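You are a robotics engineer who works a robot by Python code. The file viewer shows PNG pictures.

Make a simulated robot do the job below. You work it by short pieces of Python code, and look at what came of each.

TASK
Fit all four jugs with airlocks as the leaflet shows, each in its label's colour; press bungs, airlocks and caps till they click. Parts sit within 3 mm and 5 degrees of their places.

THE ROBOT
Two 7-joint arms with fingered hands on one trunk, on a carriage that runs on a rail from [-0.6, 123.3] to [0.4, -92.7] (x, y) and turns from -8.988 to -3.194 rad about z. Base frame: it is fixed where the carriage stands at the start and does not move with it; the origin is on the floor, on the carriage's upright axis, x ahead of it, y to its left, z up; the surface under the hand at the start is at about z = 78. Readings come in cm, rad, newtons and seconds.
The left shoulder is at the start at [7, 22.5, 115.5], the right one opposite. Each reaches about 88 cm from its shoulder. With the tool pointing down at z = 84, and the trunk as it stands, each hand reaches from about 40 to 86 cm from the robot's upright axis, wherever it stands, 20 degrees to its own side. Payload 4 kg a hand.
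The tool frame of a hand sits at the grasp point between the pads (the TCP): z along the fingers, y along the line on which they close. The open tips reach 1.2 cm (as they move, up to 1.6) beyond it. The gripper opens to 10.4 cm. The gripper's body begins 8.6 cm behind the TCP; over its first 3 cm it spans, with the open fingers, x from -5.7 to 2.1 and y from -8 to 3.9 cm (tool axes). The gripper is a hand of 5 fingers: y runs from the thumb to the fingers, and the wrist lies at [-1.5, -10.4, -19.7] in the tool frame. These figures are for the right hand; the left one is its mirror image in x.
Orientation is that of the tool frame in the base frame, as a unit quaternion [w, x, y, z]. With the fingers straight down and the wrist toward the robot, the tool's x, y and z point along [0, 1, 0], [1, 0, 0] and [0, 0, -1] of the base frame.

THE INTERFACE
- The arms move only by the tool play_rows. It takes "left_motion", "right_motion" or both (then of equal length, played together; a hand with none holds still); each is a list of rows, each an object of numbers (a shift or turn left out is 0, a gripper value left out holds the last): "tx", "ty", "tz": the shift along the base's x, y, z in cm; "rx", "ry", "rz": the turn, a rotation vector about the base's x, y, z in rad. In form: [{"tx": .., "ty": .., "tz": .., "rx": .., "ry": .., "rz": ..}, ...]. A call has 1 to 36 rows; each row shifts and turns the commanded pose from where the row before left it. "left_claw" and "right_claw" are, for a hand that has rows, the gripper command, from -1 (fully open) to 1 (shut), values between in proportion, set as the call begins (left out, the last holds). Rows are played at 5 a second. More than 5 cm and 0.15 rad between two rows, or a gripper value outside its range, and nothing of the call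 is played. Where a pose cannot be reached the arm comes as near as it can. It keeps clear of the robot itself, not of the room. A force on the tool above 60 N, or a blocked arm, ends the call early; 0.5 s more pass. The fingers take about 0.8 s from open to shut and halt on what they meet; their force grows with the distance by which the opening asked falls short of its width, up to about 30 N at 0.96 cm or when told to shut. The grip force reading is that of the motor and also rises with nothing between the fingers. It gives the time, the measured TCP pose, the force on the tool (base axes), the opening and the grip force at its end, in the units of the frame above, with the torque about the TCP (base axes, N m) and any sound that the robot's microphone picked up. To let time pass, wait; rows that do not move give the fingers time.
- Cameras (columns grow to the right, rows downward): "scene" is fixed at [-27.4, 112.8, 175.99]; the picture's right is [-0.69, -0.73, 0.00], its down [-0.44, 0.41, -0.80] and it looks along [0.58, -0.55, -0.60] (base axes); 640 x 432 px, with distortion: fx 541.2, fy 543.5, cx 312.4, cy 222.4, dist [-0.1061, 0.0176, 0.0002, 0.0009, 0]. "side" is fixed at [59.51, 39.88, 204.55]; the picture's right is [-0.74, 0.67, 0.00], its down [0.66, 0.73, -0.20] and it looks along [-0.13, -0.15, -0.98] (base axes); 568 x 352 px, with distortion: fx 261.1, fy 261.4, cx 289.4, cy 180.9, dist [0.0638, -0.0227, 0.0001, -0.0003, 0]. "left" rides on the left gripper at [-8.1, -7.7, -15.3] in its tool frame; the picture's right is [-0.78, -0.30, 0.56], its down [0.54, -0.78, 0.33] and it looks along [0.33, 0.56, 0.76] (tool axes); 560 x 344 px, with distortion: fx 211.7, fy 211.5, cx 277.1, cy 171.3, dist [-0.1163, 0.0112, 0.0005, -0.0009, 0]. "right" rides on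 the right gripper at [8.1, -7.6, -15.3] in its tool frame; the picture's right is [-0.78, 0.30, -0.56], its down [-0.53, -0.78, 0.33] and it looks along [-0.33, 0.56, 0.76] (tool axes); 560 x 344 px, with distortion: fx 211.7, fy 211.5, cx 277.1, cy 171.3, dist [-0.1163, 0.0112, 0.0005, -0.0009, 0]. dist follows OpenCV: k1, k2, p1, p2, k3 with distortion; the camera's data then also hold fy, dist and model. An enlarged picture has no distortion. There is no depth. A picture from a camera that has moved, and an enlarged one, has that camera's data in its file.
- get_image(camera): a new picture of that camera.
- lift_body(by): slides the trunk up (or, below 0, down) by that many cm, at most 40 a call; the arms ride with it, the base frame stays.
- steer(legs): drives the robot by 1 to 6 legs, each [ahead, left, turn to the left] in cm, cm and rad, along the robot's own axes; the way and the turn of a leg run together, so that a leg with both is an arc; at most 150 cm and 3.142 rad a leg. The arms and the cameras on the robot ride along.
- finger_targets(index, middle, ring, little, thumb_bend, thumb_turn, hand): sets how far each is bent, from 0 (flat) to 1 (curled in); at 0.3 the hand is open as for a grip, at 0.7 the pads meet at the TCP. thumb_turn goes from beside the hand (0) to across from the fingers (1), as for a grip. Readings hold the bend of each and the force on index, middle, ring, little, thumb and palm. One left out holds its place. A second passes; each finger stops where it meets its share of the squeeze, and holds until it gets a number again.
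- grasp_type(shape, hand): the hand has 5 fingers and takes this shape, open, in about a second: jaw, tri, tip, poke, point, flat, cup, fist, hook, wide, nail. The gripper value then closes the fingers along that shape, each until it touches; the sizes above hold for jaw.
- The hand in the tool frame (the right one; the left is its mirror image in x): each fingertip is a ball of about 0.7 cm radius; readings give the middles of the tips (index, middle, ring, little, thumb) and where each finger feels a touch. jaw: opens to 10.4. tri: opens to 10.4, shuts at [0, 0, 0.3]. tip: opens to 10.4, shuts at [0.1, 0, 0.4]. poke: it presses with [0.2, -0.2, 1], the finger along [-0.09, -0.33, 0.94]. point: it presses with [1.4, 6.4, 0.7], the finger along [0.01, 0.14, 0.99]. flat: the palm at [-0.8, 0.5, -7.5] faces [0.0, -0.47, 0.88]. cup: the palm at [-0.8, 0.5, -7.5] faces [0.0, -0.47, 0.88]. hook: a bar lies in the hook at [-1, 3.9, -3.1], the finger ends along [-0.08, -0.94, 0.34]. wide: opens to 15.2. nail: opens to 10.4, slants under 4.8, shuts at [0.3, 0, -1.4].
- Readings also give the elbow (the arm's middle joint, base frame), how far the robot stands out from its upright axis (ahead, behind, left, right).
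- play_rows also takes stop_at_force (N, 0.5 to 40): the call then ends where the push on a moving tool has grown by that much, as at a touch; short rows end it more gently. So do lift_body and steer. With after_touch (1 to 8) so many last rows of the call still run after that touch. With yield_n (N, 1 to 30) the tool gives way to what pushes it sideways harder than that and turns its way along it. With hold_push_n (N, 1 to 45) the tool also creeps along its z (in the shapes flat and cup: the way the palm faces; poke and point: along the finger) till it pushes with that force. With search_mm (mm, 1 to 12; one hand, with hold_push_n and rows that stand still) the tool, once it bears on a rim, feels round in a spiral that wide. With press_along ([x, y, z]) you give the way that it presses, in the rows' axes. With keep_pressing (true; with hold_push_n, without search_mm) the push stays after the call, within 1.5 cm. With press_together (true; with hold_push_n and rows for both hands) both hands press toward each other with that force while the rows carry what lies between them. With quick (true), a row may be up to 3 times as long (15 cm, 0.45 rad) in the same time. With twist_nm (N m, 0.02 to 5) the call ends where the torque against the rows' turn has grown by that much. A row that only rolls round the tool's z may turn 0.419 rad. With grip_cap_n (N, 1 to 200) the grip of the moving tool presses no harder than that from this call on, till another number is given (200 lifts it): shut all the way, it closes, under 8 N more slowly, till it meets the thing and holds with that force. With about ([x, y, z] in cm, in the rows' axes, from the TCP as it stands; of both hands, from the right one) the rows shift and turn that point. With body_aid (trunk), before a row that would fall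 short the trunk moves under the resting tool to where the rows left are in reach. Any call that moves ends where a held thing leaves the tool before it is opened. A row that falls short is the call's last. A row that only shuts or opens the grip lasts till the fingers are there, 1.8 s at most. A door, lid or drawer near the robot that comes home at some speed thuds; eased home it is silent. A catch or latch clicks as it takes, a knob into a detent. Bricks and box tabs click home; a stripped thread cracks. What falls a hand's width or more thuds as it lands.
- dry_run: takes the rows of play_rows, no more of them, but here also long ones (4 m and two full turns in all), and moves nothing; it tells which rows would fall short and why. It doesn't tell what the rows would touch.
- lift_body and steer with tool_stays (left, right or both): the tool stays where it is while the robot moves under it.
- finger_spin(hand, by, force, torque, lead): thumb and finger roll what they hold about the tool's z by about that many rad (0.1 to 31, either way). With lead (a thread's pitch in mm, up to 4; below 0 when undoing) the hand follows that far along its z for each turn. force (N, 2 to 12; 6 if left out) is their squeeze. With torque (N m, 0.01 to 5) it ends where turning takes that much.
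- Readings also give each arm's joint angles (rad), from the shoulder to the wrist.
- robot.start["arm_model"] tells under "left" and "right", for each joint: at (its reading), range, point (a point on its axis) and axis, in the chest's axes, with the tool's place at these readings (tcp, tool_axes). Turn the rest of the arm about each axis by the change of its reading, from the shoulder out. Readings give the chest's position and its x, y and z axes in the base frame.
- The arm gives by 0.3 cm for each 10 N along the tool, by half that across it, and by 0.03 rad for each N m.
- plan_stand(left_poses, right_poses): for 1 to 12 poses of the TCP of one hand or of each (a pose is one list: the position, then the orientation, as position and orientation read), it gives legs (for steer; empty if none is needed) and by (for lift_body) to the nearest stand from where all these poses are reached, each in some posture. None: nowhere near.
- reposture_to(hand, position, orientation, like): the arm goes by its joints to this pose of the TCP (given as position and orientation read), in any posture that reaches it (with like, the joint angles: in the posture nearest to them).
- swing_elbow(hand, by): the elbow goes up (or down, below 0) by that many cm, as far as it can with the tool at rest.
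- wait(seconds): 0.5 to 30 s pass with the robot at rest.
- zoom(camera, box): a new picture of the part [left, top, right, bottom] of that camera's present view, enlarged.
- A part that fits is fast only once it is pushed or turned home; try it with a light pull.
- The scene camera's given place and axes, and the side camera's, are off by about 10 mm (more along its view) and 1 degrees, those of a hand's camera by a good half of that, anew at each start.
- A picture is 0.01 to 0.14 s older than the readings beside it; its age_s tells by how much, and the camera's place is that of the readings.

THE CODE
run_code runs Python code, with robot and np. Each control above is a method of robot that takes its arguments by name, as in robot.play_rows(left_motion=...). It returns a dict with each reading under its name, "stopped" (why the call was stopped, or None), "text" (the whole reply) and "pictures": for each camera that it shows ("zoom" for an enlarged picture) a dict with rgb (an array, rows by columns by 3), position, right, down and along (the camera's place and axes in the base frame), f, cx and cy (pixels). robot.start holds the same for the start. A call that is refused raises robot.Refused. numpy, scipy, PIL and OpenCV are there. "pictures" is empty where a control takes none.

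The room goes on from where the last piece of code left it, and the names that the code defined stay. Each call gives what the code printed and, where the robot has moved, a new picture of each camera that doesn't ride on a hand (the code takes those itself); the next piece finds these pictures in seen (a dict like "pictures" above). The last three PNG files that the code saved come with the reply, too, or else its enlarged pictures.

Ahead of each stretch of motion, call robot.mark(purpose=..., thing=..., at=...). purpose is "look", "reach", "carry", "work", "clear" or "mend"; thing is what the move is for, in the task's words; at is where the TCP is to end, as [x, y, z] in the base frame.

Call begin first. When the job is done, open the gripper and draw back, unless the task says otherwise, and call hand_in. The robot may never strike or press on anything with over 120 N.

Request:
begin()

```text
The code runs in /workdir/runs/start0.
clock: 0.0
left_position: [38.97, 39.92, 102.65]
left_orientation: [0.0, 0.707, 0.707, -0.001]
left_wrist_force: [-0.2, -0.4, -0.7]
left_moment: [-0.01, 0.04, 0.02]
left_width: 10.36
left_finger_force: 0.1
left_shape: jaw
left_bend: [0.3, 0.3, 0.3, 0.3, 0.3, 0.97]
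left_finger forces: [0.1, 0.1, 0.0, 0.1, 0.1, 0.0]
left_fingertips: [[-0.59, 5.75, 0.28], [1.04, 5.93, 0.42], [2.81, 5.96, -0.06], [4.24, 5.71, -1.94], [-0.02, -5.92, 0.18]]
left_joint angles: [-0.035, 1.089, 0.628, 2.339, 1.229, -1.747, 0.44]
left_elbow: [8.07, 52.97, 100.72]
right_position: [50.64, 7.4, 112.23]
right_orientation: [0.0, 0.707, 0.707, 0.0]
right_wrist_force: [-0.3, -0.3, 0.6]
right_moment: [-0.02, -0.03, 0.0]
right_width: 10.34
right_finger_force: 0.0
right_shape: jaw
right_bend: [0.3, 0.3, 0.3, 0.3, 0.3, 0.97]
right_finger forces: [0.0, 0.0, 0.1, 0.1, 0.0, 0.0]
right_fingertips: [[0.62, 5.8, 0.31], [-1.05, 5.88, 0.42], [-2.78, 5.89, 0.0], [-4.3, 5.72, -1.91], [-0.02, -5.93, 0.23]]
right_joint angles: [1.791, 0.129, -1.309, 1.695, -1.976, 1.806, -1.681]
right_elbow: [40.12, -25.13, 123.15]
trunk travel left (down, up): [-65.0, 29.0]
robot x, y, heading: [0.04, 0.1, 0.002]
stands out: [58.3, 22.8, 145.4, 114.8]
chest position: [0.02, -0.03, 115.41]
chest axes: [[1.0, 0.0, 0.0], [0.0, 1.0, 0.0], [0.0, 0.0, 1.0]]
at 0 s; pictures: scene, side
```

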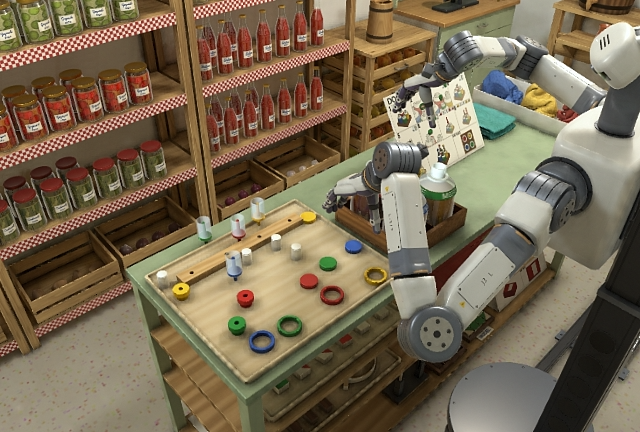

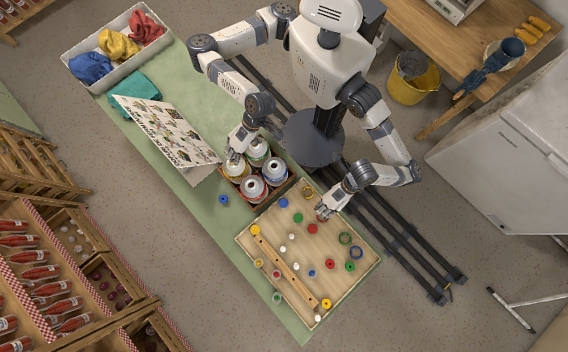

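```python
from PIL import Image
import pprint
def save(p,name):
    Image.fromarray(p['rgb']).save(name)
print(robot.start.keys())
print(robot.start['text'] if 'text' in robot.start else '')
pprint.pprint(robot.start['arm_model'])
z=robot.zoom(camera='scene',box=[375,65,495,185]); save(z['pictures']['zoom'],'a.png')
print({k:v for k,v in z['pictures']['zoom'].items() if k!='rgb'}, z['pictures']['zoom']['rgb'].shape)
z=robot.zoom(camera='side',box=[100,80,230,190]); save(z['pictures']['zoom'],'b.png')
z=robot.get_image(camera='right'); save(z['pictures']['right'],'c.png')
print({k:v for k,v in z['pictures']['right'].items() if k!='rgb'})
```

```text
dict_keys(['stopped', 'text', 'clock', 'left_position', 'left_orientation', 'left_wrist_force', 'left_moment', 'left_width', 'left_finger_force', 'left_shape', 'left_bend', 'left_finger forces', 'left_fingertips', 'left_joint angles', 'left_elbow', 'right_position', 'right_orientation', 'right_wrist_force', 'right_moment', 'right_width', 'right_finger_force', 'right_shape', 'right_bend', 'right_finger forces', 'right_fingertips', 'right_joint angles', 'right_elbow', 'trunk travel left (down, up)', 'robot x, y, heading', 'stands out', 'chest position', 'chest axes', 'pictures', 'arm_model'])
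clock: 0.0
left_position: [38.97, 39.92, 102.65]
left_orientation: [0.0, 0.707, 0.707, -0.001]
left_wrist_force: [-0.2, -0.4, -0.7]
left_moment: [-0.01, 0.04, 0.02]
left_width: 10.36
left_finger_force: 0.1
left_shape: jaw
left_bend: [0.3, 0.3, 0.3, 0.3, 0.3, 0.97]
left_finger forces: [0.1, 0.1, 0.0, 0.1, 0.1, 0.0]
left_fingertips: [[-0.59, 5.75, 0.28], [1.04, 5.93, 0.42], [2.81, 5.96, -0.06], [4.24, 5.71, -1.94], [-0.02, -5.92, 0.18]]
left_joint angles: [-0.035, 1.089, 0.628, 2.339, 1.229, -1.747, 0.44]
left_elbow: [8.07, 52.97, 100.72]
right_position: [50.64, 7.4, 112.23]
right_orientation: [0.0, 0.707, 0.707, 0.0]
right_wrist_force: [-0.3, -0.3, 0.6]
right_moment: [-0.02, -0.03, 0.0]
right_width: 10.34
right_finger_force: 0.0
right_shape: jaw
right_bend: [0.3, 0.3, 0.3, 0.3, 0.3, 0.97]
right_finger forces: [0.0, 0.0, 0.1, 0.1, 0.0, 0.0]
right_fingertips: [[0.62, 5.8, 0.31], [-1.05, 5.88, 0.42], [-2.78, 5.89, 0.0], [-4.3, 5.72, -1.91], [-0.02, -5.93, 0.23]]
right_joint angles: [1.791, 0.129, -1.309, 1.695, -1.976, 1.806, -1.681]
right_elbow: [40.12, -25.13, 123.15]
trunk travel left (down, up): [-65.0, 29.0]
robot x, y, heading: [0.04, 0.1, 0.002]
stands out: [58.3, 22.8, 145.4, 114.8]
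chest position: [0.02, -0.03, 115.41]
chest axes: [[1.0, 0.0, 0.0], [0.0, 1.0, 0.0], [0.0, 0.0, 1.0]]
{'left': {'at': [-0.03456,
                 1.08926,
                 0.62867,
                 2.33926,
                 1.22801,
                 -1.74742,
                 0.44052],
          'axis': [[0.0, -1.0, 0.0],
                   [0.9994, 0.0, -0.0346],
                   [0.016, -0.8863, 0.4628],
                   [0.5629, -0.3745, -0.7368],
                   [-0.6053, 0.4202, -0.676],
                   [-0.3409, -0.9043, -0.2569],
                   [-0.6018, 0.0, 0.7987]],
          'point': [[7.0, 15.5, 0.0],
                    [7.0, 22.5, 0.0],
                    [6.83, 31.54, -4.72],
                    [8.11, 53.18, -14.75],
                    [15.43, 50.53, -7.81],
                    [28.6, 41.39, 6.9],
                    [31.91, 41.39, 2.51]],
          'range': [[-1.15192, 2.96706],
                    [-0.40143, 2.56563],
                    [-2.56563, 2.56563],
                    [0.03491, 2.51327],
                    [-2.86234, 2.86234],
                    [-2.00713, 2.00713],
                    [-3.00197, 3.00197]],
          'slides': [False, False, False, False, False, False, False],
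          'tcp': [39.04, 39.89, -12.82],
          'tool_axes': [[0.0004, 1.0, 0.0003],
                        [1.0, -0.0004, -0.0001],
                        [-0.0001, 0.0003, -1.0]]},
 'right': {'at': [1.79141,
                  0.12968,
                  -1.30847,
                  1.69471,
                  -1.97571,
                  1.80676,
                  -1.6811],
           'axis': [[0.0, -1.0, 0.0],
                    [0.2189, 0.0, -0.9758],
                    [0.9676, -0.1293, 0.217],
                    [-0.2441, -0.2571, 0.935],
                    [-0.0549, 0.9663, 0.2514],
                    [-0.7937, 0.1105, -0.5982],
                    [0.6019, 0.0, -0.7986]],
           'point': [[7.0, -15.5, 0.0],
                     [7.0, -22.5, 0.0],
                     [16.87, -23.82, 2.21],
                     [40.02, -24.98, 7.94],
                     [41.4, -15.11, 11.01],
                     [40.2, 5.92, 16.48],
                     [43.51, 5.92, 12.09]],
           'range': [[-1.15192, 2.96706],
                     [-0.40143, 2.56563],
                     [-2.56563, 2.56563],
                     [0.03491, 2.51327],
                     [-2.86234, 2.86234],
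                     [-2.00713, 2.00713],
                     [-3.00197, 3.00197]],
           'slides': [False, False, False, False, False, False, False],
           'tcp': [50.65, 7.42, -3.24],
           'tool_axes': [[0.0003, 1.0, 0.0002],
                         [1.0, -0.0003, 0.0001],
                         [0.0001, 0.0002, -1.0]]}}
{'position': array([-27.4 , 112.8 , 175.99]), 'right': array([-0.6857, -0.7279,  0.    ]), 'down': array([-0.439 ,  0.4136, -0.7976]), 'along': array([ 0.5806, -0.5469, -0.6031]), 'f': 1919.9, 'cx': -121.9, 'cy': 567.5, 'age_s': 0.032} (435, 640, 3)
{'position': array([ 43.13,  15.52, 127.6 ]), 'right': array([ 0.2952, -0.7756,  0.5579]), 'down': array([-0.7764, -0.5351, -0.3331]), 'along': array([ 0.5569, -0.3348, -0.7601]), 'f': 211.7, 'cx': 277.1, 'cy': 171.3, 'fy': 211.5, 'dist': array([-0.1163,  0.0112,  0.0005, -0.0009,  0.    ]), 'model': 'radial', 'age_s': 0.021}
at 0 s; pictures: a.png, b.png, c.png
```

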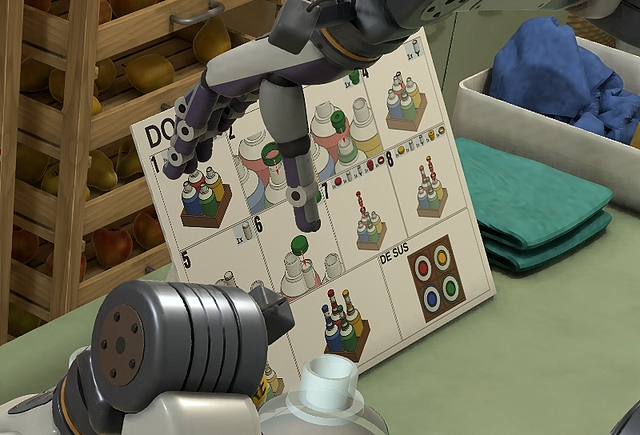

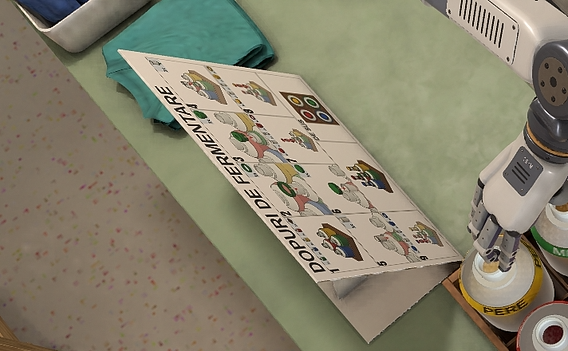

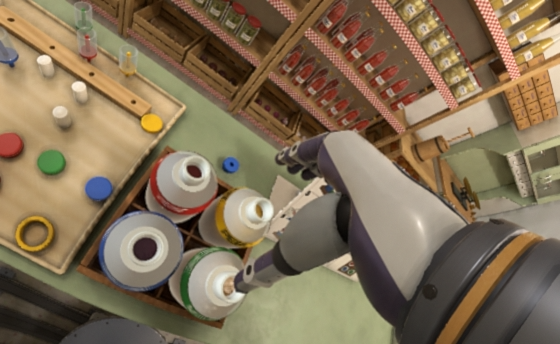

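```python
z=robot.zoom(camera='scene',box=[140,185,400,385]); save(z['pictures']['zoom'],'a.png')
z=robot.zoom(camera='side',box=[205,125,385,335]); save(z['pictures']['zoom'],'b.png')
z=robot.get_image(camera='left'); save(z['pictures']['left'],'c.png')
print({k:v for k,v in z['pictures']['left'].items() if k!='rgb'})
```

```text
{'position': array([ 31.48,  31.81, 117.93]), 'right': array([-0.2975, -0.7762, -0.5559]), 'down': array([-0.7768,  0.5353, -0.3318]), 'along': array([ 0.555 ,  0.3331, -0.7622]), 'f': 211.7, 'cx': 277.1, 'cy': 171.3, 'fy': 211.5, 'dist': array([-0.1163,  0.0112,  0.0005, -0.0009,  0.    ]), 'model': 'radial', 'age_s': 0.037}
at 0 s; pictures: a.png, b.png, c.png
```

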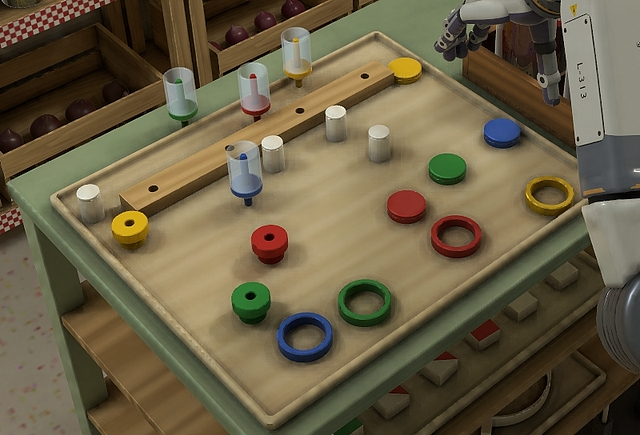

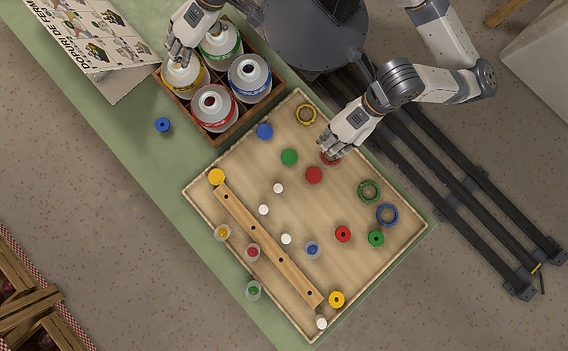

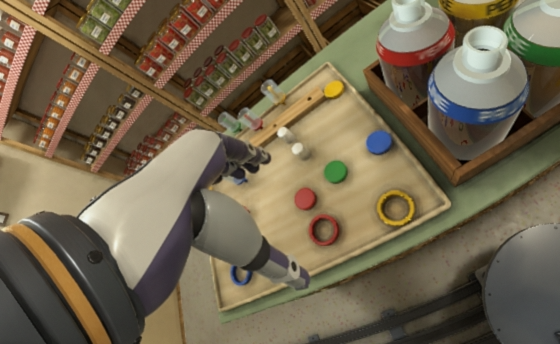

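```python
import cv2
def zs(cam,box,name,scale=1):
    z=robot.zoom(camera=cam,box=box); p=z['pictures']['zoom']
    im=p['rgb']
    if scale!=1: im=cv2.resize(im,None,fx=scale,fy=scale,interpolation=cv2.INTER_CUBIC)
    Image.fromarray(im).save(name); return p
p=zs('scene',[385,72,485,140],'a.png',2)
p=zs('scene',[390,115,490,183],'b.png',2)
p=zs('side',[120,88,214,170],'c.png',2)
```

```text
at 0 s; pictures: a.png, b.png, c.png
```

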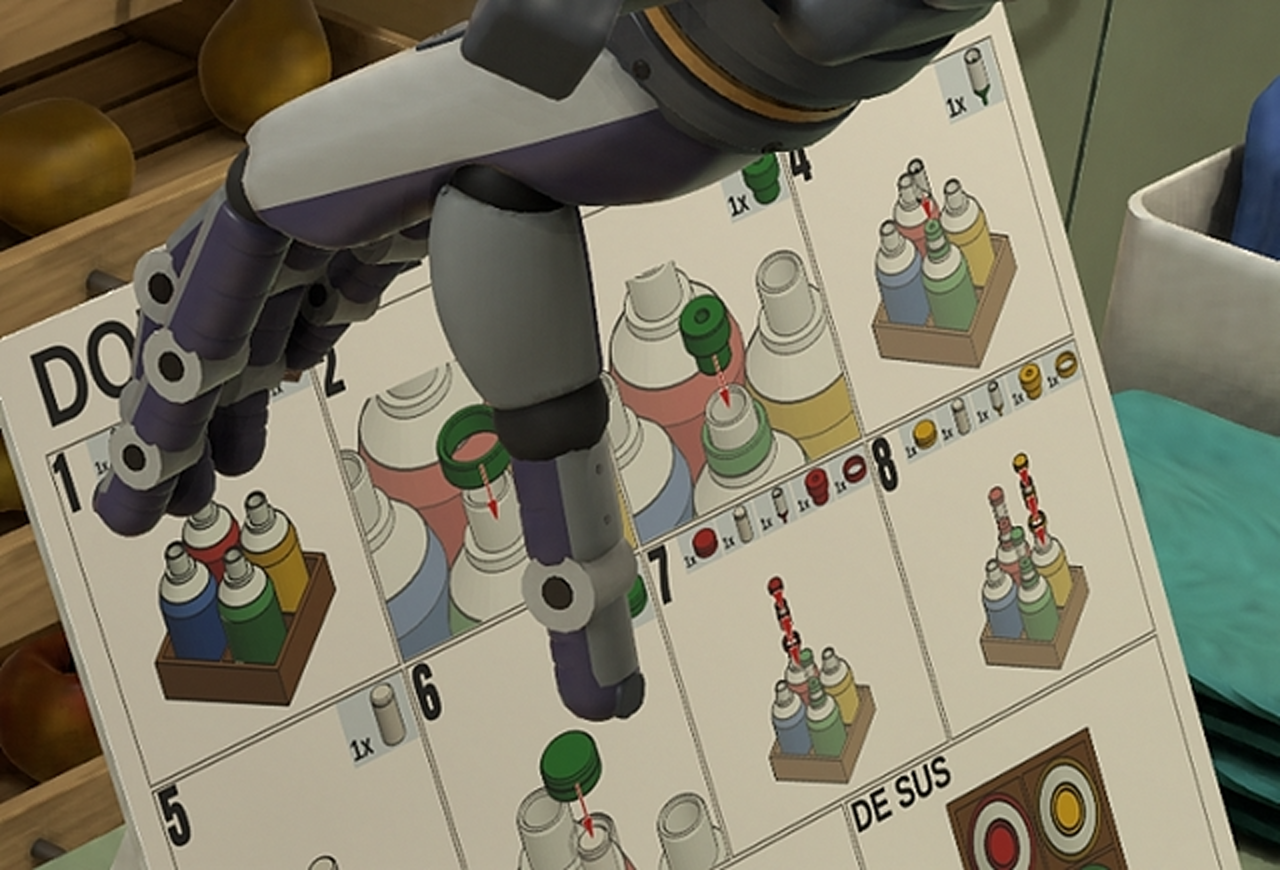

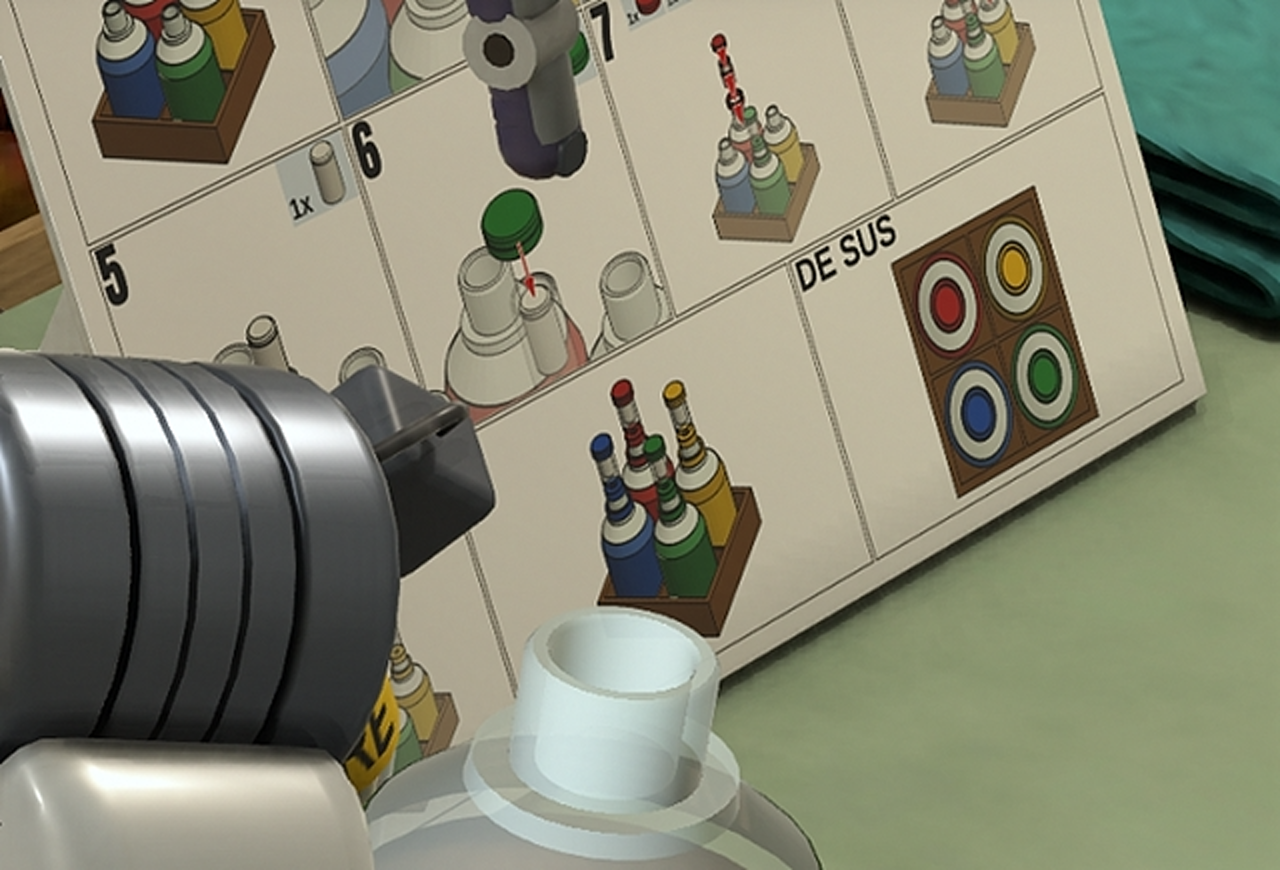

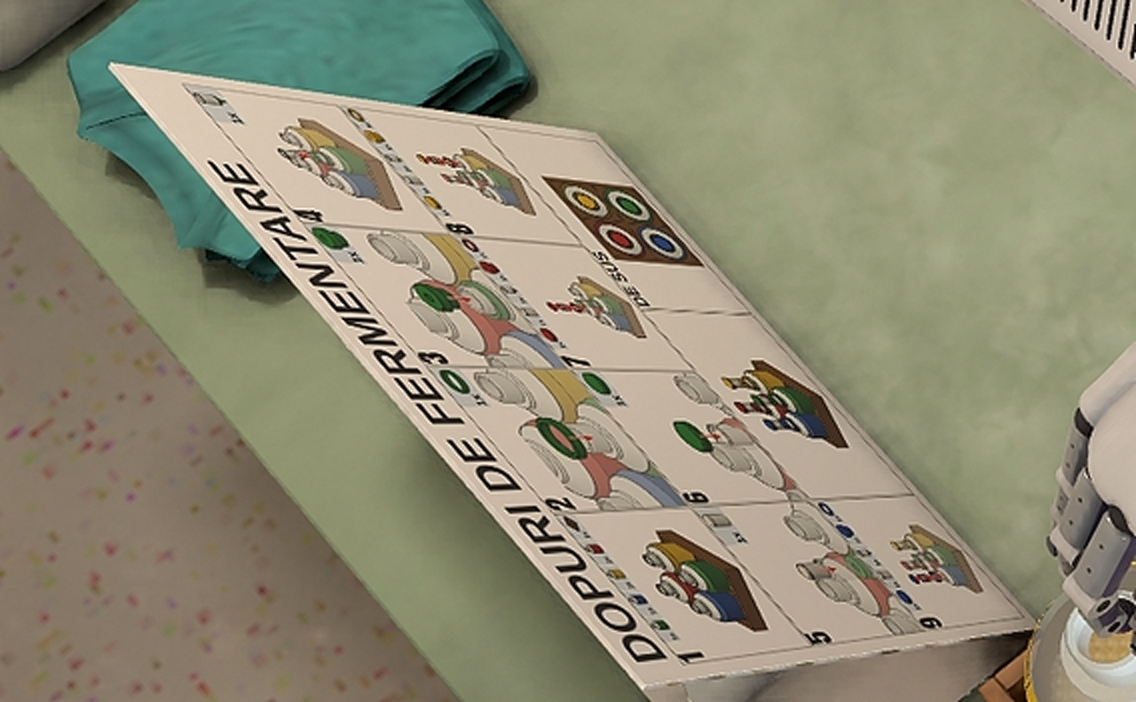

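```python
src=np.float32([[646,690],[110,63],[597,133],[1036,629]])/2
dst=np.float32([[0,0],[1400,0],[1400,1000],[0,1000]])
H=cv2.getPerspectiveTransform(src,dst)
Image.fromarray(cv2.warpPerspective(p['rgb'],H,(1400,1000),flags=cv2.INTER_CUBIC)).save('a.png')
p=zs('scene',[185,190,291,262],'b.png',2)
p=zs('scene',[205,280,311,362],'c.png',2)
```

```text
at 0 s; pictures: a.png, b.png, c.png
```

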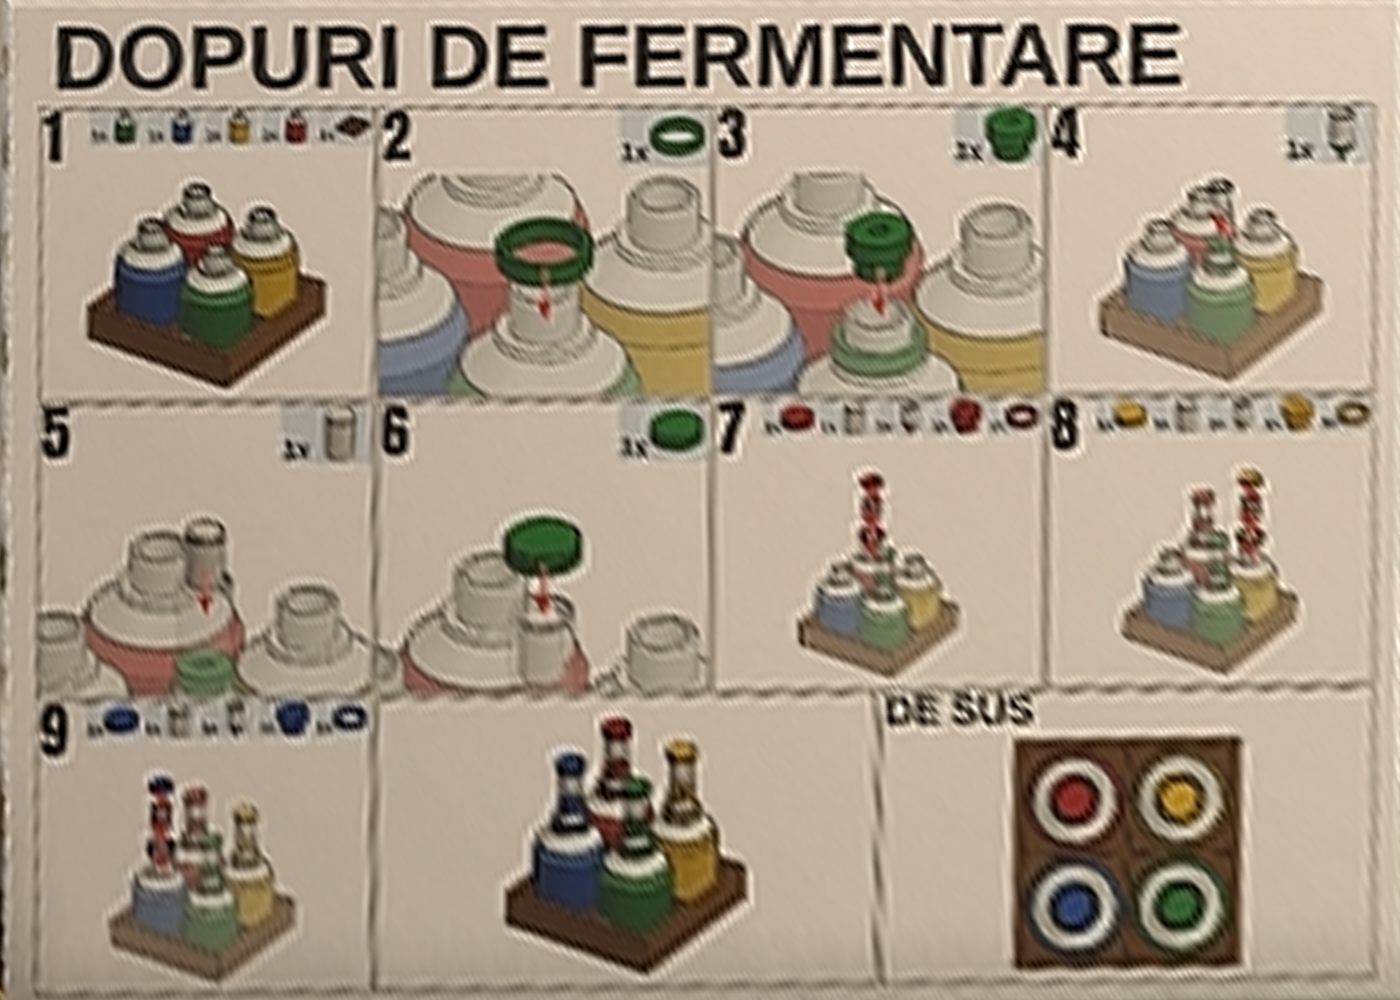

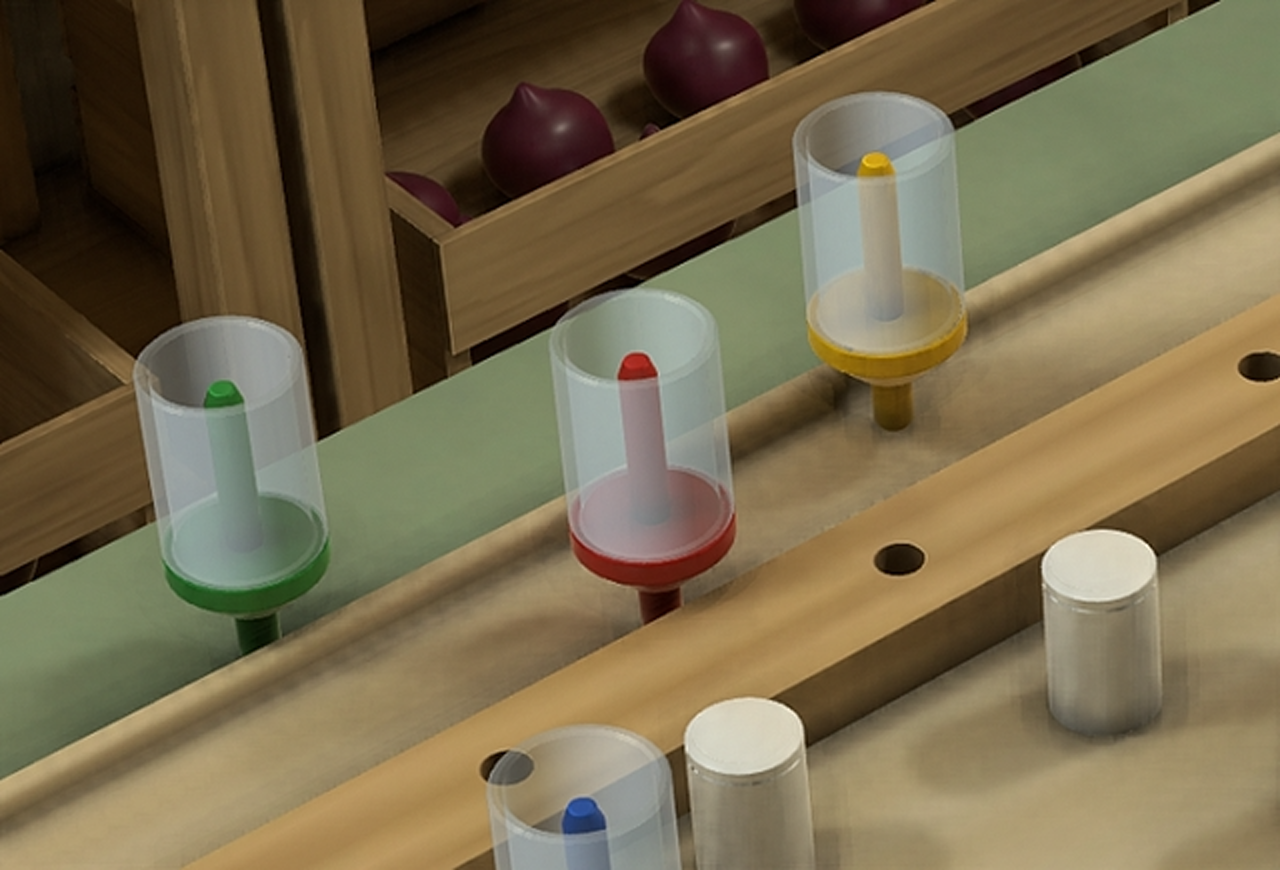

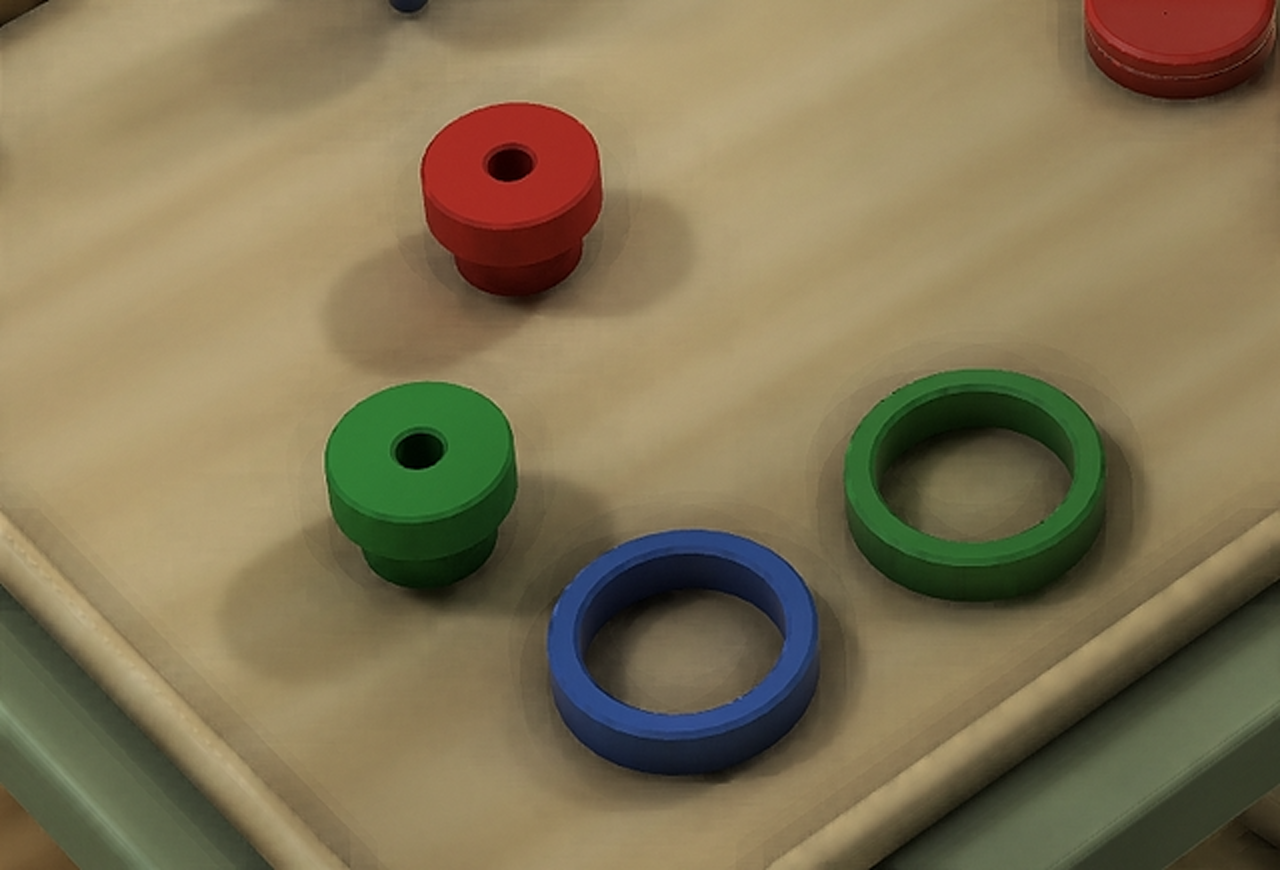

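```python
Z={}
def zz(key,cam,box,name=None,scale=1):
    p=robot.zoom(camera=cam,box=box)['pictures']['zoom']; p['cam']=cam; Z[key]=p
    if name:
        im=p['rgb']
        if scale!=1: im=cv2.resize(im,None,fx=scale,fy=scale,interpolation=cv2.INTER_CUBIC)
        Image.fromarray(im).save(name)
    return p
zz('side_jugs','side',[205,140,300,210],'a.png',2)
zz('r_jugs','right',[80,140,290,330],'b.png',2)
zz('l_jugs','left',[360,0,560,190],'c.png',2)
for k in Z: print(k,Z[k]['rgb'].shape,{a:b for a,b in Z[k].items() if a!='rgb'})
```

```text
side_jugs (351, 568, 3) {'position': array([ 59.51,  39.88, 204.55]), 'right': array([-0.7427,  0.6696,  0.    ]), 'down': array([ 0.6565,  0.7283, -0.1965]), 'along': array([-0.1315, -0.1459, -0.9805]), 'f': 1311.7, 'cx': 467.9, 'cy': 205.0, 'age_s': 0.05, 'cam': 'side'}
r_jugs (344, 560, 3) {'position': array([ 43.13,  15.52, 127.6 ]), 'right': array([ 0.2952, -0.7756,  0.5579]), 'down': array([-0.7764, -0.5351, -0.3331]), 'along': array([ 0.5569, -0.3348, -0.7601]), 'f': 310.9, 'cx': 450.3, 'cy': 52.2, 'age_s': 0.021, 'cam': 'right'}
l_jugs (344, 560, 3) {'position': array([ 31.48,  31.81, 117.93]), 'right': array([-0.2975, -0.7762, -0.5559]), 'down': array([-0.7768,  0.5353, -0.3318]), 'along': array([ 0.555 ,  0.3331, -0.7622]), 'f': 266.5, 'cx': 39.7, 'cy': 312.0, 'age_s': 0.037, 'cam': 'left'}
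at 0 s; pictures: a.png, b.png, c.png
```

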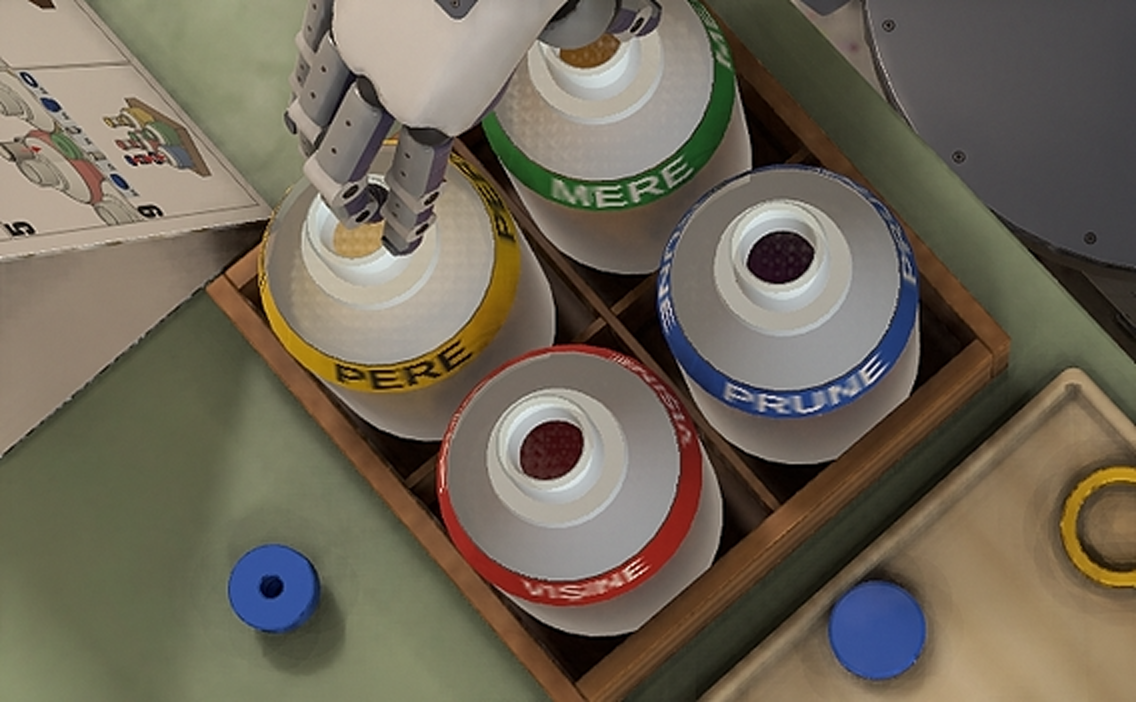

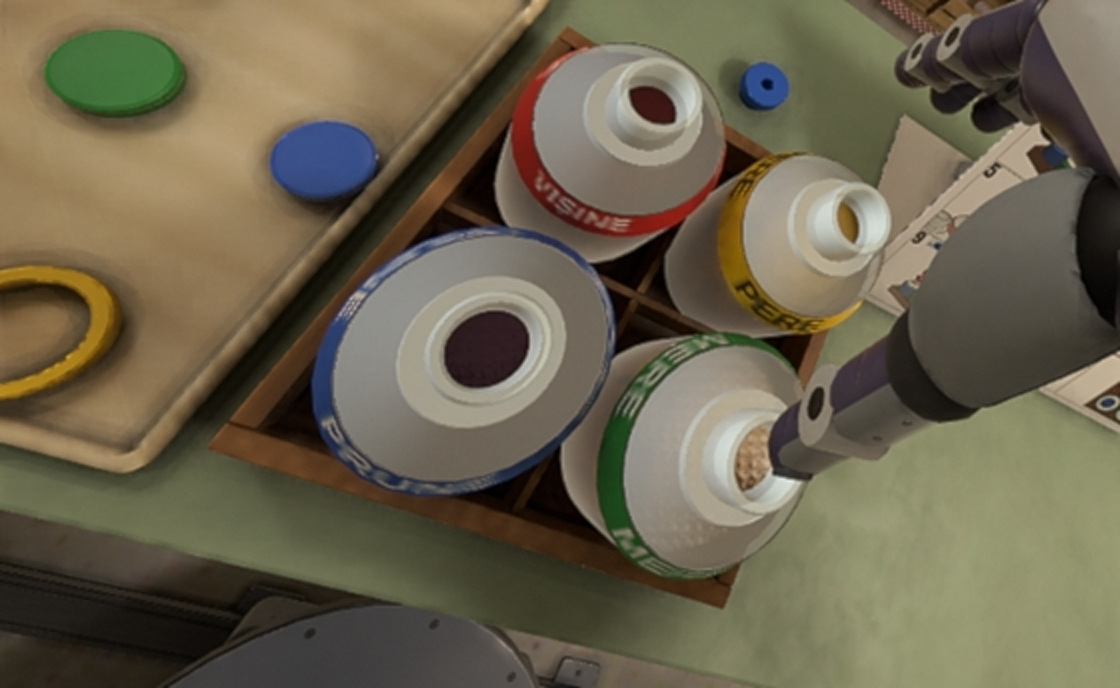

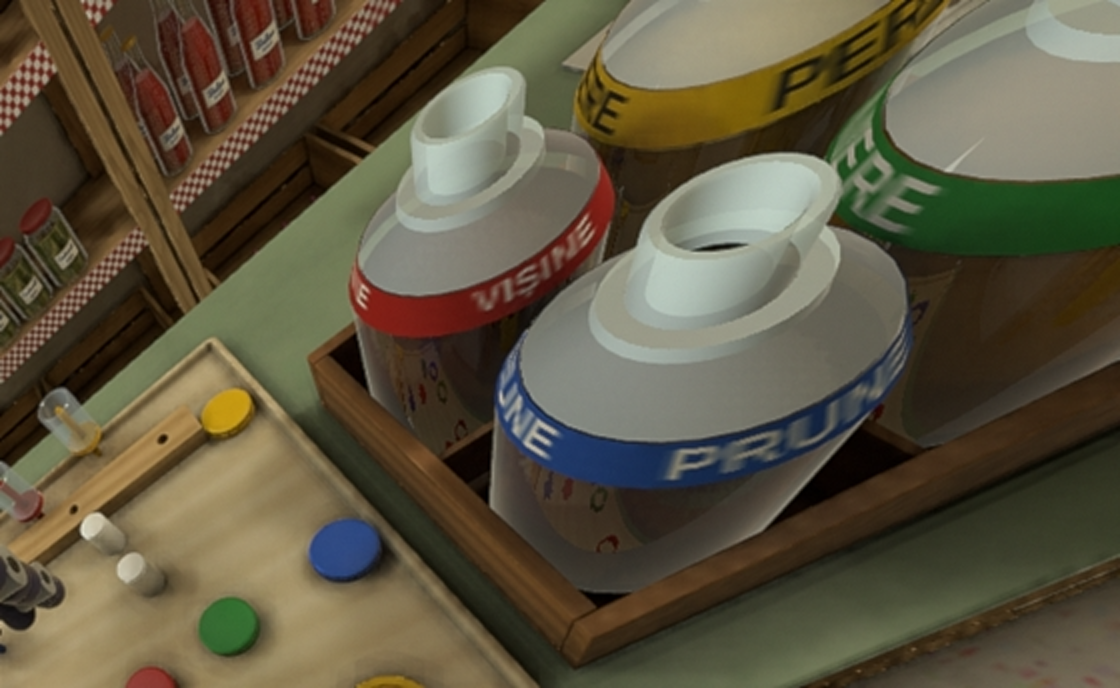

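```python
from scipy.spatial.transform import Rotation as Rot
from scipy.optimize import least_squares
from scipy import ndimage as ndi
np.set_printoptions(precision=2,suppress=True,linewidth=160)
def camR(p):
    R=np.array([p['right'],p['down'],p['along']],float)
    U,_,V=np.linalg.svd(R); return U@V
def proj(p,P):
    P=np.atleast_2d(np.array(P,float)); q=(P-p['position'])@camR(p).T
    x=q[:,0]/q[:,2]; y=q[:,1]/q[:,2]
    if 'dist' in p:
        k1,k2,p1,p2,k3=p['dist']; r2=x*x+y*y; g=1+k1*r2+k2*r2**2+k3*r2**3
        x,y=x*g+2*p1*x*y+p2*(r2+2*x*x), y*g+p1*(r2+2*y*y)+2*p2*x*y
    return np.c_[p['f']*x+p['cx'],p.get('fy',p['f'])*y+p['cy']]
def ray(p,uv):
    uv=np.atleast_2d(np.array(uv,float))
    x=(uv[:,0]-p['cx'])/p['f']; y=(uv[:,1]-p['cy'])/p.get('fy',p['f'])
    if 'dist' in p:
        k1,k2,p1,p2,k3=p['dist']; x0,y0=x.copy(),y.copy()
        for _ in range(60):
            r2=x*x+y*y; g=1+k1*r2+k2*r2**2+k3*r2**3
            x,y=(x0-2*p1*x*y-p2*(r2+2*x*x))/g,(y0-p1*(r2+2*y*y)-2*p2*x*y)/g
    d=np.c_[x,y,np.ones_like(x)]@camR(p); return d/np.linalg.norm(d,axis=1)[:,None]
def onz(p,uv,z):
    d=ray(p,uv); t=(z-p['position'][2])/d[:,2]; return p['position']+d*t[:,None]
def tri(obs):
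    A=np.zeros((3,3)); b=np.zeros(3)
    for p,uv in obs:
        d=ray(p,uv)[0]; M=np.eye(3)-np.outer(d,d); A+=M; b+=M@p['position']
    X=np.linalg.solve(A,b)
    return X,[float(np.linalg.norm(np.cross(X-p['position'],ray(p,uv)[0]))) for p,uv in obs]
F0={c:robot.get_image(camera=c)['pictures'][c] for c in ['scene','side','left','right']}
for c in F0: F0[c]['cam']=c
zz('sc_tray','scene',[140,185,400,385]); zz('sd_tray','side',[205,125,385,335])
pts={'ring_g':((365,297),(368,190)),'ring_b':((305,332),(387,214)),'ring_r':((456,232),(331,155)),'ring_y':((549,192),(306,113)),
'bung_g':((251,296),(376,239)),'bung_r':((269,237),(343,234)),'bung_y':((129,223),(337,299)),
'cap_r':((406,203),(314,175)),'cap_g':((447,165),(289,157)),'cap_b':((502,129),(264,131)),'cap_y':((405,67),(216,176)),
'fl1':((88,192),(322,324)),'fl2':((272,143),(286,239)),'fl3':((335,112),(263,210)),'fl4':((379,131),(278,188)),
'air_g':((178,75),(253,291)),'air_r':((253,70),(252,253)),'air_y':((296,35),(222,233)),'air_b':((243,149),(313,250))}
P0={}
for k,(a,b) in pts.items():
    X,e=tri([(Z['sc_tray'],a),(Z['sd_tray'],b)]); P0[k]=X; print(k,X,np.round(e,2))
for k,(a,b) in {'neck_b':((780,242),(490,352)),'neck_r':((546,431),(662,95)),'neck_y':((355,222),(858,215)),'neck_g':((590,25),(768,465)),'bung_b':((272,587),(767,83))}.items():
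    X,e=tri([(Z['side_jugs'],np.array(a)/2),(Z['r_jugs'],np.array(b)/2)]); P0[k]=X; print(k,X,np.round(e,2))
```

```text
ring_g [40.86 57.54 79.86] [1.2 1.2]
ring_b [41.51 65.51 79.93] [1.21 1.21]
ring_r [41.46 43.46 79.8 ] [1.69 1.69]
ring_y [38.57 30.16 79.58] [1.59 1.59]
bung_g [48.36 67.58 81.69] [1.39 1.39]
bung_r [53.98 60.77 81.92] [1.39 1.39]
bung_y [66.36 71.27 82.48] [1.24 1.24]
cap_r [48.87 44.37 80.02] [1.55 1.55]
cap_g [50.55 36.   79.93] [1.7 1.7]
cap_b [50.79 25.84 79.79] [1.8 1.8]
cap_y [68.93 26.27 80.43] [1.85 1.85]
fl1 [73.06 72.55 83.71] [1.36 1.36]
fl2 [65.84 51.3  83.21] [1.59 1.59]
fl3 [65.31 41.71 83.11] [1.72 1.72]
fl4 [58.53 40.17 83.1 ] [1.69 1.69]
air_g [80.04 54.62 87.8 ] [1.34 1.34]
air_r [74.07 47.55 88.17] [1.62 1.62]
air_y [76.41 38.84 88.21] [1.73 1.73]
air_b [62.47 57.45 87.93] [1.36 1.36]
neck_b [44.77 14.36 96.97] [0.46 0.46]
neck_r [57.58 14.18 97.34] [0.48 0.48]
neck_y [57.96  1.18 95.68] [0.3 0.3]
neck_g [44.46  0.35 93.95] [0.11 0.11]
bung_b [72.09  6.81 79.48] [0.42 0.42]
at 0 s; pictures: 020_zoom.png, 021_zoom.png
```

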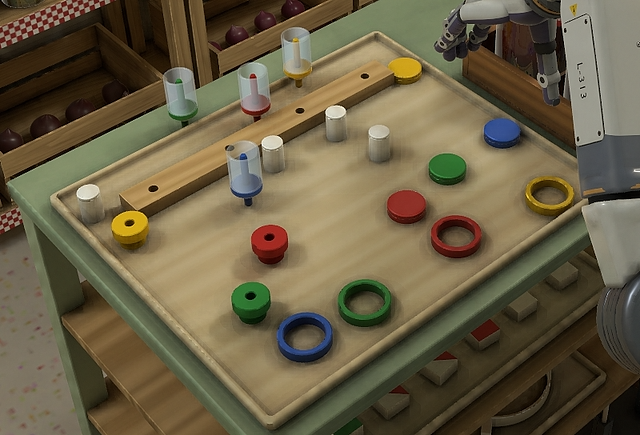

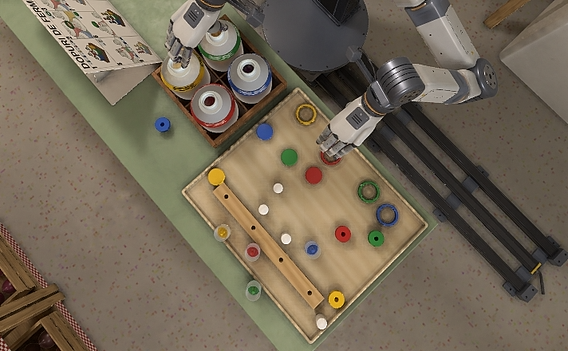

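```python
obs=[]
for k,(a,b) in pts.items():
    obs+= [(k,Z['sc_tray'],a,1.5),(k,Z['sd_tray'],b,1.0)]
for k,(a,b) in {'neck_b':((780,242),(490,352)),'neck_r':((546,431),(662,95)),'neck_y':((355,222),(858,215)),'neck_g':((590,25),(768,465)),'bung_b':((272,587),(767,83))}.items():
    s=4 if k in('neck_g','neck_y') else 1.5
    obs+=[(k,Z['side_jugs'],np.array(a)/2,s),(k,Z['r_jugs'],np.array(b)/2,s)]
for k,a in {'cap_b':(380,141),'cap_g':(335,171),'cap_r':(305,197),'ring_r':(324,229),'ring_y':(396,208),'cap_y':(334,89),'fl3':(282,133),'fl4':(297,149),'air_y':(267,87),'neck_b':(486,39)}.items(): obs.append((k,F0['left'],a,1))
obs.append(('neck_r',Z['l_jugs'],(468/2,108/2),1.5))
for k,a in {'cap_b':(98,187),'cap_g':(51,161),'cap_r':(9,144),'ring_y':(34,233),'cap_y':(151,122),'fl4':(62,113),'fl3':(78,88),'fl2':(43,61),'air_y':(128,51),'air_r':(86,35),'air_g':(81,7)}.items(): obs.append((k,F0['right'],a,1))
obs.append(('neck_g',F0['scene'],(438.4,165.9),1))
CAL={c:np.zeros(6) for c in F0}   # shift (camera axes, cm), turn (camera axes)
def fix(p,cal=None):
    c=(cal or CAL)[p['cam']]; R=camR(p); q=dict(p)
    q['position']=np.array(p['position'])+R.T@c[:3]
    R2=Rot.from_rotvec(c[3:]).as_matrix().T@R
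    q['right'],q['down'],q['along']=R2; return q
cams=['scene','side','left','right']; names=list(P0)
SIG={'scene':np.array([.8,.8,1.5,.015,.015,.015]),'side':np.array([.8,.8,1.5,.015,.015,.015]),'left':np.array([.4,.4,.6,.008,.008,.008]),'right':np.array([.4,.4,.6,.008,.008,.008])}
def res(x):
    cal={c:x[6*i:6*i+6] for i,c in enumerate(cams)}; P={k:x[24+3*i:27+3*i] for i,k in enumerate(names)}
    r=[(proj(fix(p,cal),P[k])[0]-np.array(uv))/s for k,p,uv,s in obs]
    r+=[cal[c]/SIG[c] for c in cams]
    return np.concatenate(r)
s=least_squares(res,np.r_[np.zeros(24),np.concatenate([P0[k] for k in names])],loss='soft_l1')
CAL={c:s.x[6*i:6*i+6] for i,c in enumerate(cams)}; P1={k:s.x[24+3*i:27+3*i] for i,k in enumerate(names)}
for c in cams: print(c,CAL[c][:3],np.degrees(CAL[c][3:]))
for k in names: print(k,P1[k])
r=res(s.x)
for i,o in enumerate(obs):
    if np.abs(r[2*i:2*i+2]).max()>1.2: print(o[0],o[1]['cam'],r[2*i:2*i+2])
```

```text
scene [-0.27  0.15  1.21] [-0.27 -1.14 -0.87]
side [0.16 0.11 0.14] [ 0.15  0.06 -0.28]
left [-0.13  0.35 -0.18] [-0.06 -0.35  0.17]
right [0.42 0.01 0.39] [-0.1   0.23  0.1 ]
ring_g [41.23 58.7  79.48]
ring_b [41.71 66.62 79.5 ]
ring_r [41.99 44.47 79.4 ]
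ring_y [39.33 31.43 79.47]
bung_g [48.48 68.72 81.07]
bung_r [54.26 62.03 81.18]
bung_y [66.6  72.74 81.37]
cap_r [49.61 45.46 79.38]
cap_g [51.19 37.29 79.5 ]
cap_b [51.49 27.25 79.58]
cap_y [69.72 27.78 79.67]
fl1 [73.36 74.11 82.4 ]
fl2 [66.24 52.75 82.28]
fl3 [65.81 43.14 82.21]
fl4 [59.27 41.4  82.15]
air_g [80.63 56.3  86.46]
air_r [74.76 48.99 86.75]
air_y [77.31 40.25 86.87]
air_b [62.88 58.85 86.96]
neck_b [44.84 14.18 97.46]
neck_r [57.55 13.99 97.49]
neck_y [57.7   1.46 96.95]
neck_g [44.76  1.72 97.67]
bung_b [71.77  6.78 80.34]
cap_b left [-1.37  0.23]
at 0 s; pictures: none, as the robot has not moved
```

```python
SZ={'scene':(640,432),'side':(568,352),'left':(560,344),'right':(560,344)}
def zoom_at(cam,P,full=None,mag=6.0):
    full=full or robot.get_image(camera=cam)['pictures'][cam]; full['cam']=cam
    uv=proj(fix(full),P)[0]; W,H=SZ[cam]; w,h=W/mag/2,H/mag/2
    u=min(max(uv[0],w),W-w); v=min(max(uv[1],h),H-h)
    p=robot.zoom(camera=cam,box=[float(u-w),float(v-h),float(u+w),float(v+h)])['pictures']['zoom']; p['cam']=cam
    return p
def rect(p,C,half=4.0,n=320,fixed=True):
    q=fix(p) if fixed else p
    g=(np.arange(n)+0.5)/n*2*half-half
    X=C[0]-g[:,None]+0*g[None,:]; Y=C[1]-g[None,:]+0*g[:,None]   # up = +x, left = +y
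    uv=proj(q,np.c_[X.ravel(),Y.ravel(),np.full(n*n,C[2])]).astype(np.float32)
    return cv2.remap(p['rgb'],uv[:,0].reshape(n,n),uv[:,1].reshape(n,n),cv2.INTER_CUBIC)
def visible(full,P,m=8):
    q=fix(full); d=(np.array(P)-q['position'])@camR(q).T
    if d[2]<=0 or np.hypot(d[0],d[1])/d[2]>2.2: return False
    uv=proj(q,P)[0]; W,H=SZ[full['cam']]; return m<uv[0]<W-m and m<uv[1]<H-m
def sheet(ims,cols,name):
    h=max(i.shape[0] for i in ims); w=max(i.shape[1] for i in ims); rows=-(-len(ims)//cols)
    S=np.zeros((rows*h,cols*w,3),np.uint8)
    for i,im in enumerate(ims): S[i//cols*h:i//cols*h+im.shape[0],i%cols*w:i%cols*w+im.shape[1]]=im
    Image.fromarray(S).save(name)
V0={}
for k in names:
    for c in cams:
        if visible(F0[c],P1[k]): V0[k,c]=zoom_at(c,P1[k],F0[c])
print(len(V0))
def lab(im,t):
    im=np.ascontiguousarray(im); cv2.putText(im,t,(3,14),cv2.FONT_HERSHEY_SIMPLEX,0.5,(255,255,0),1); return im
keys=list(V0)
ims=[lab(rect(V0[k],P1[k[0]],4,200),k[0]+' '+k[1]) for k in keys]
sheet(ims[:42],7,'a.png'); sheet(ims[42:],7,'b.png')
```

```text
84
at 0 s; pictures: a.png, b.png
```

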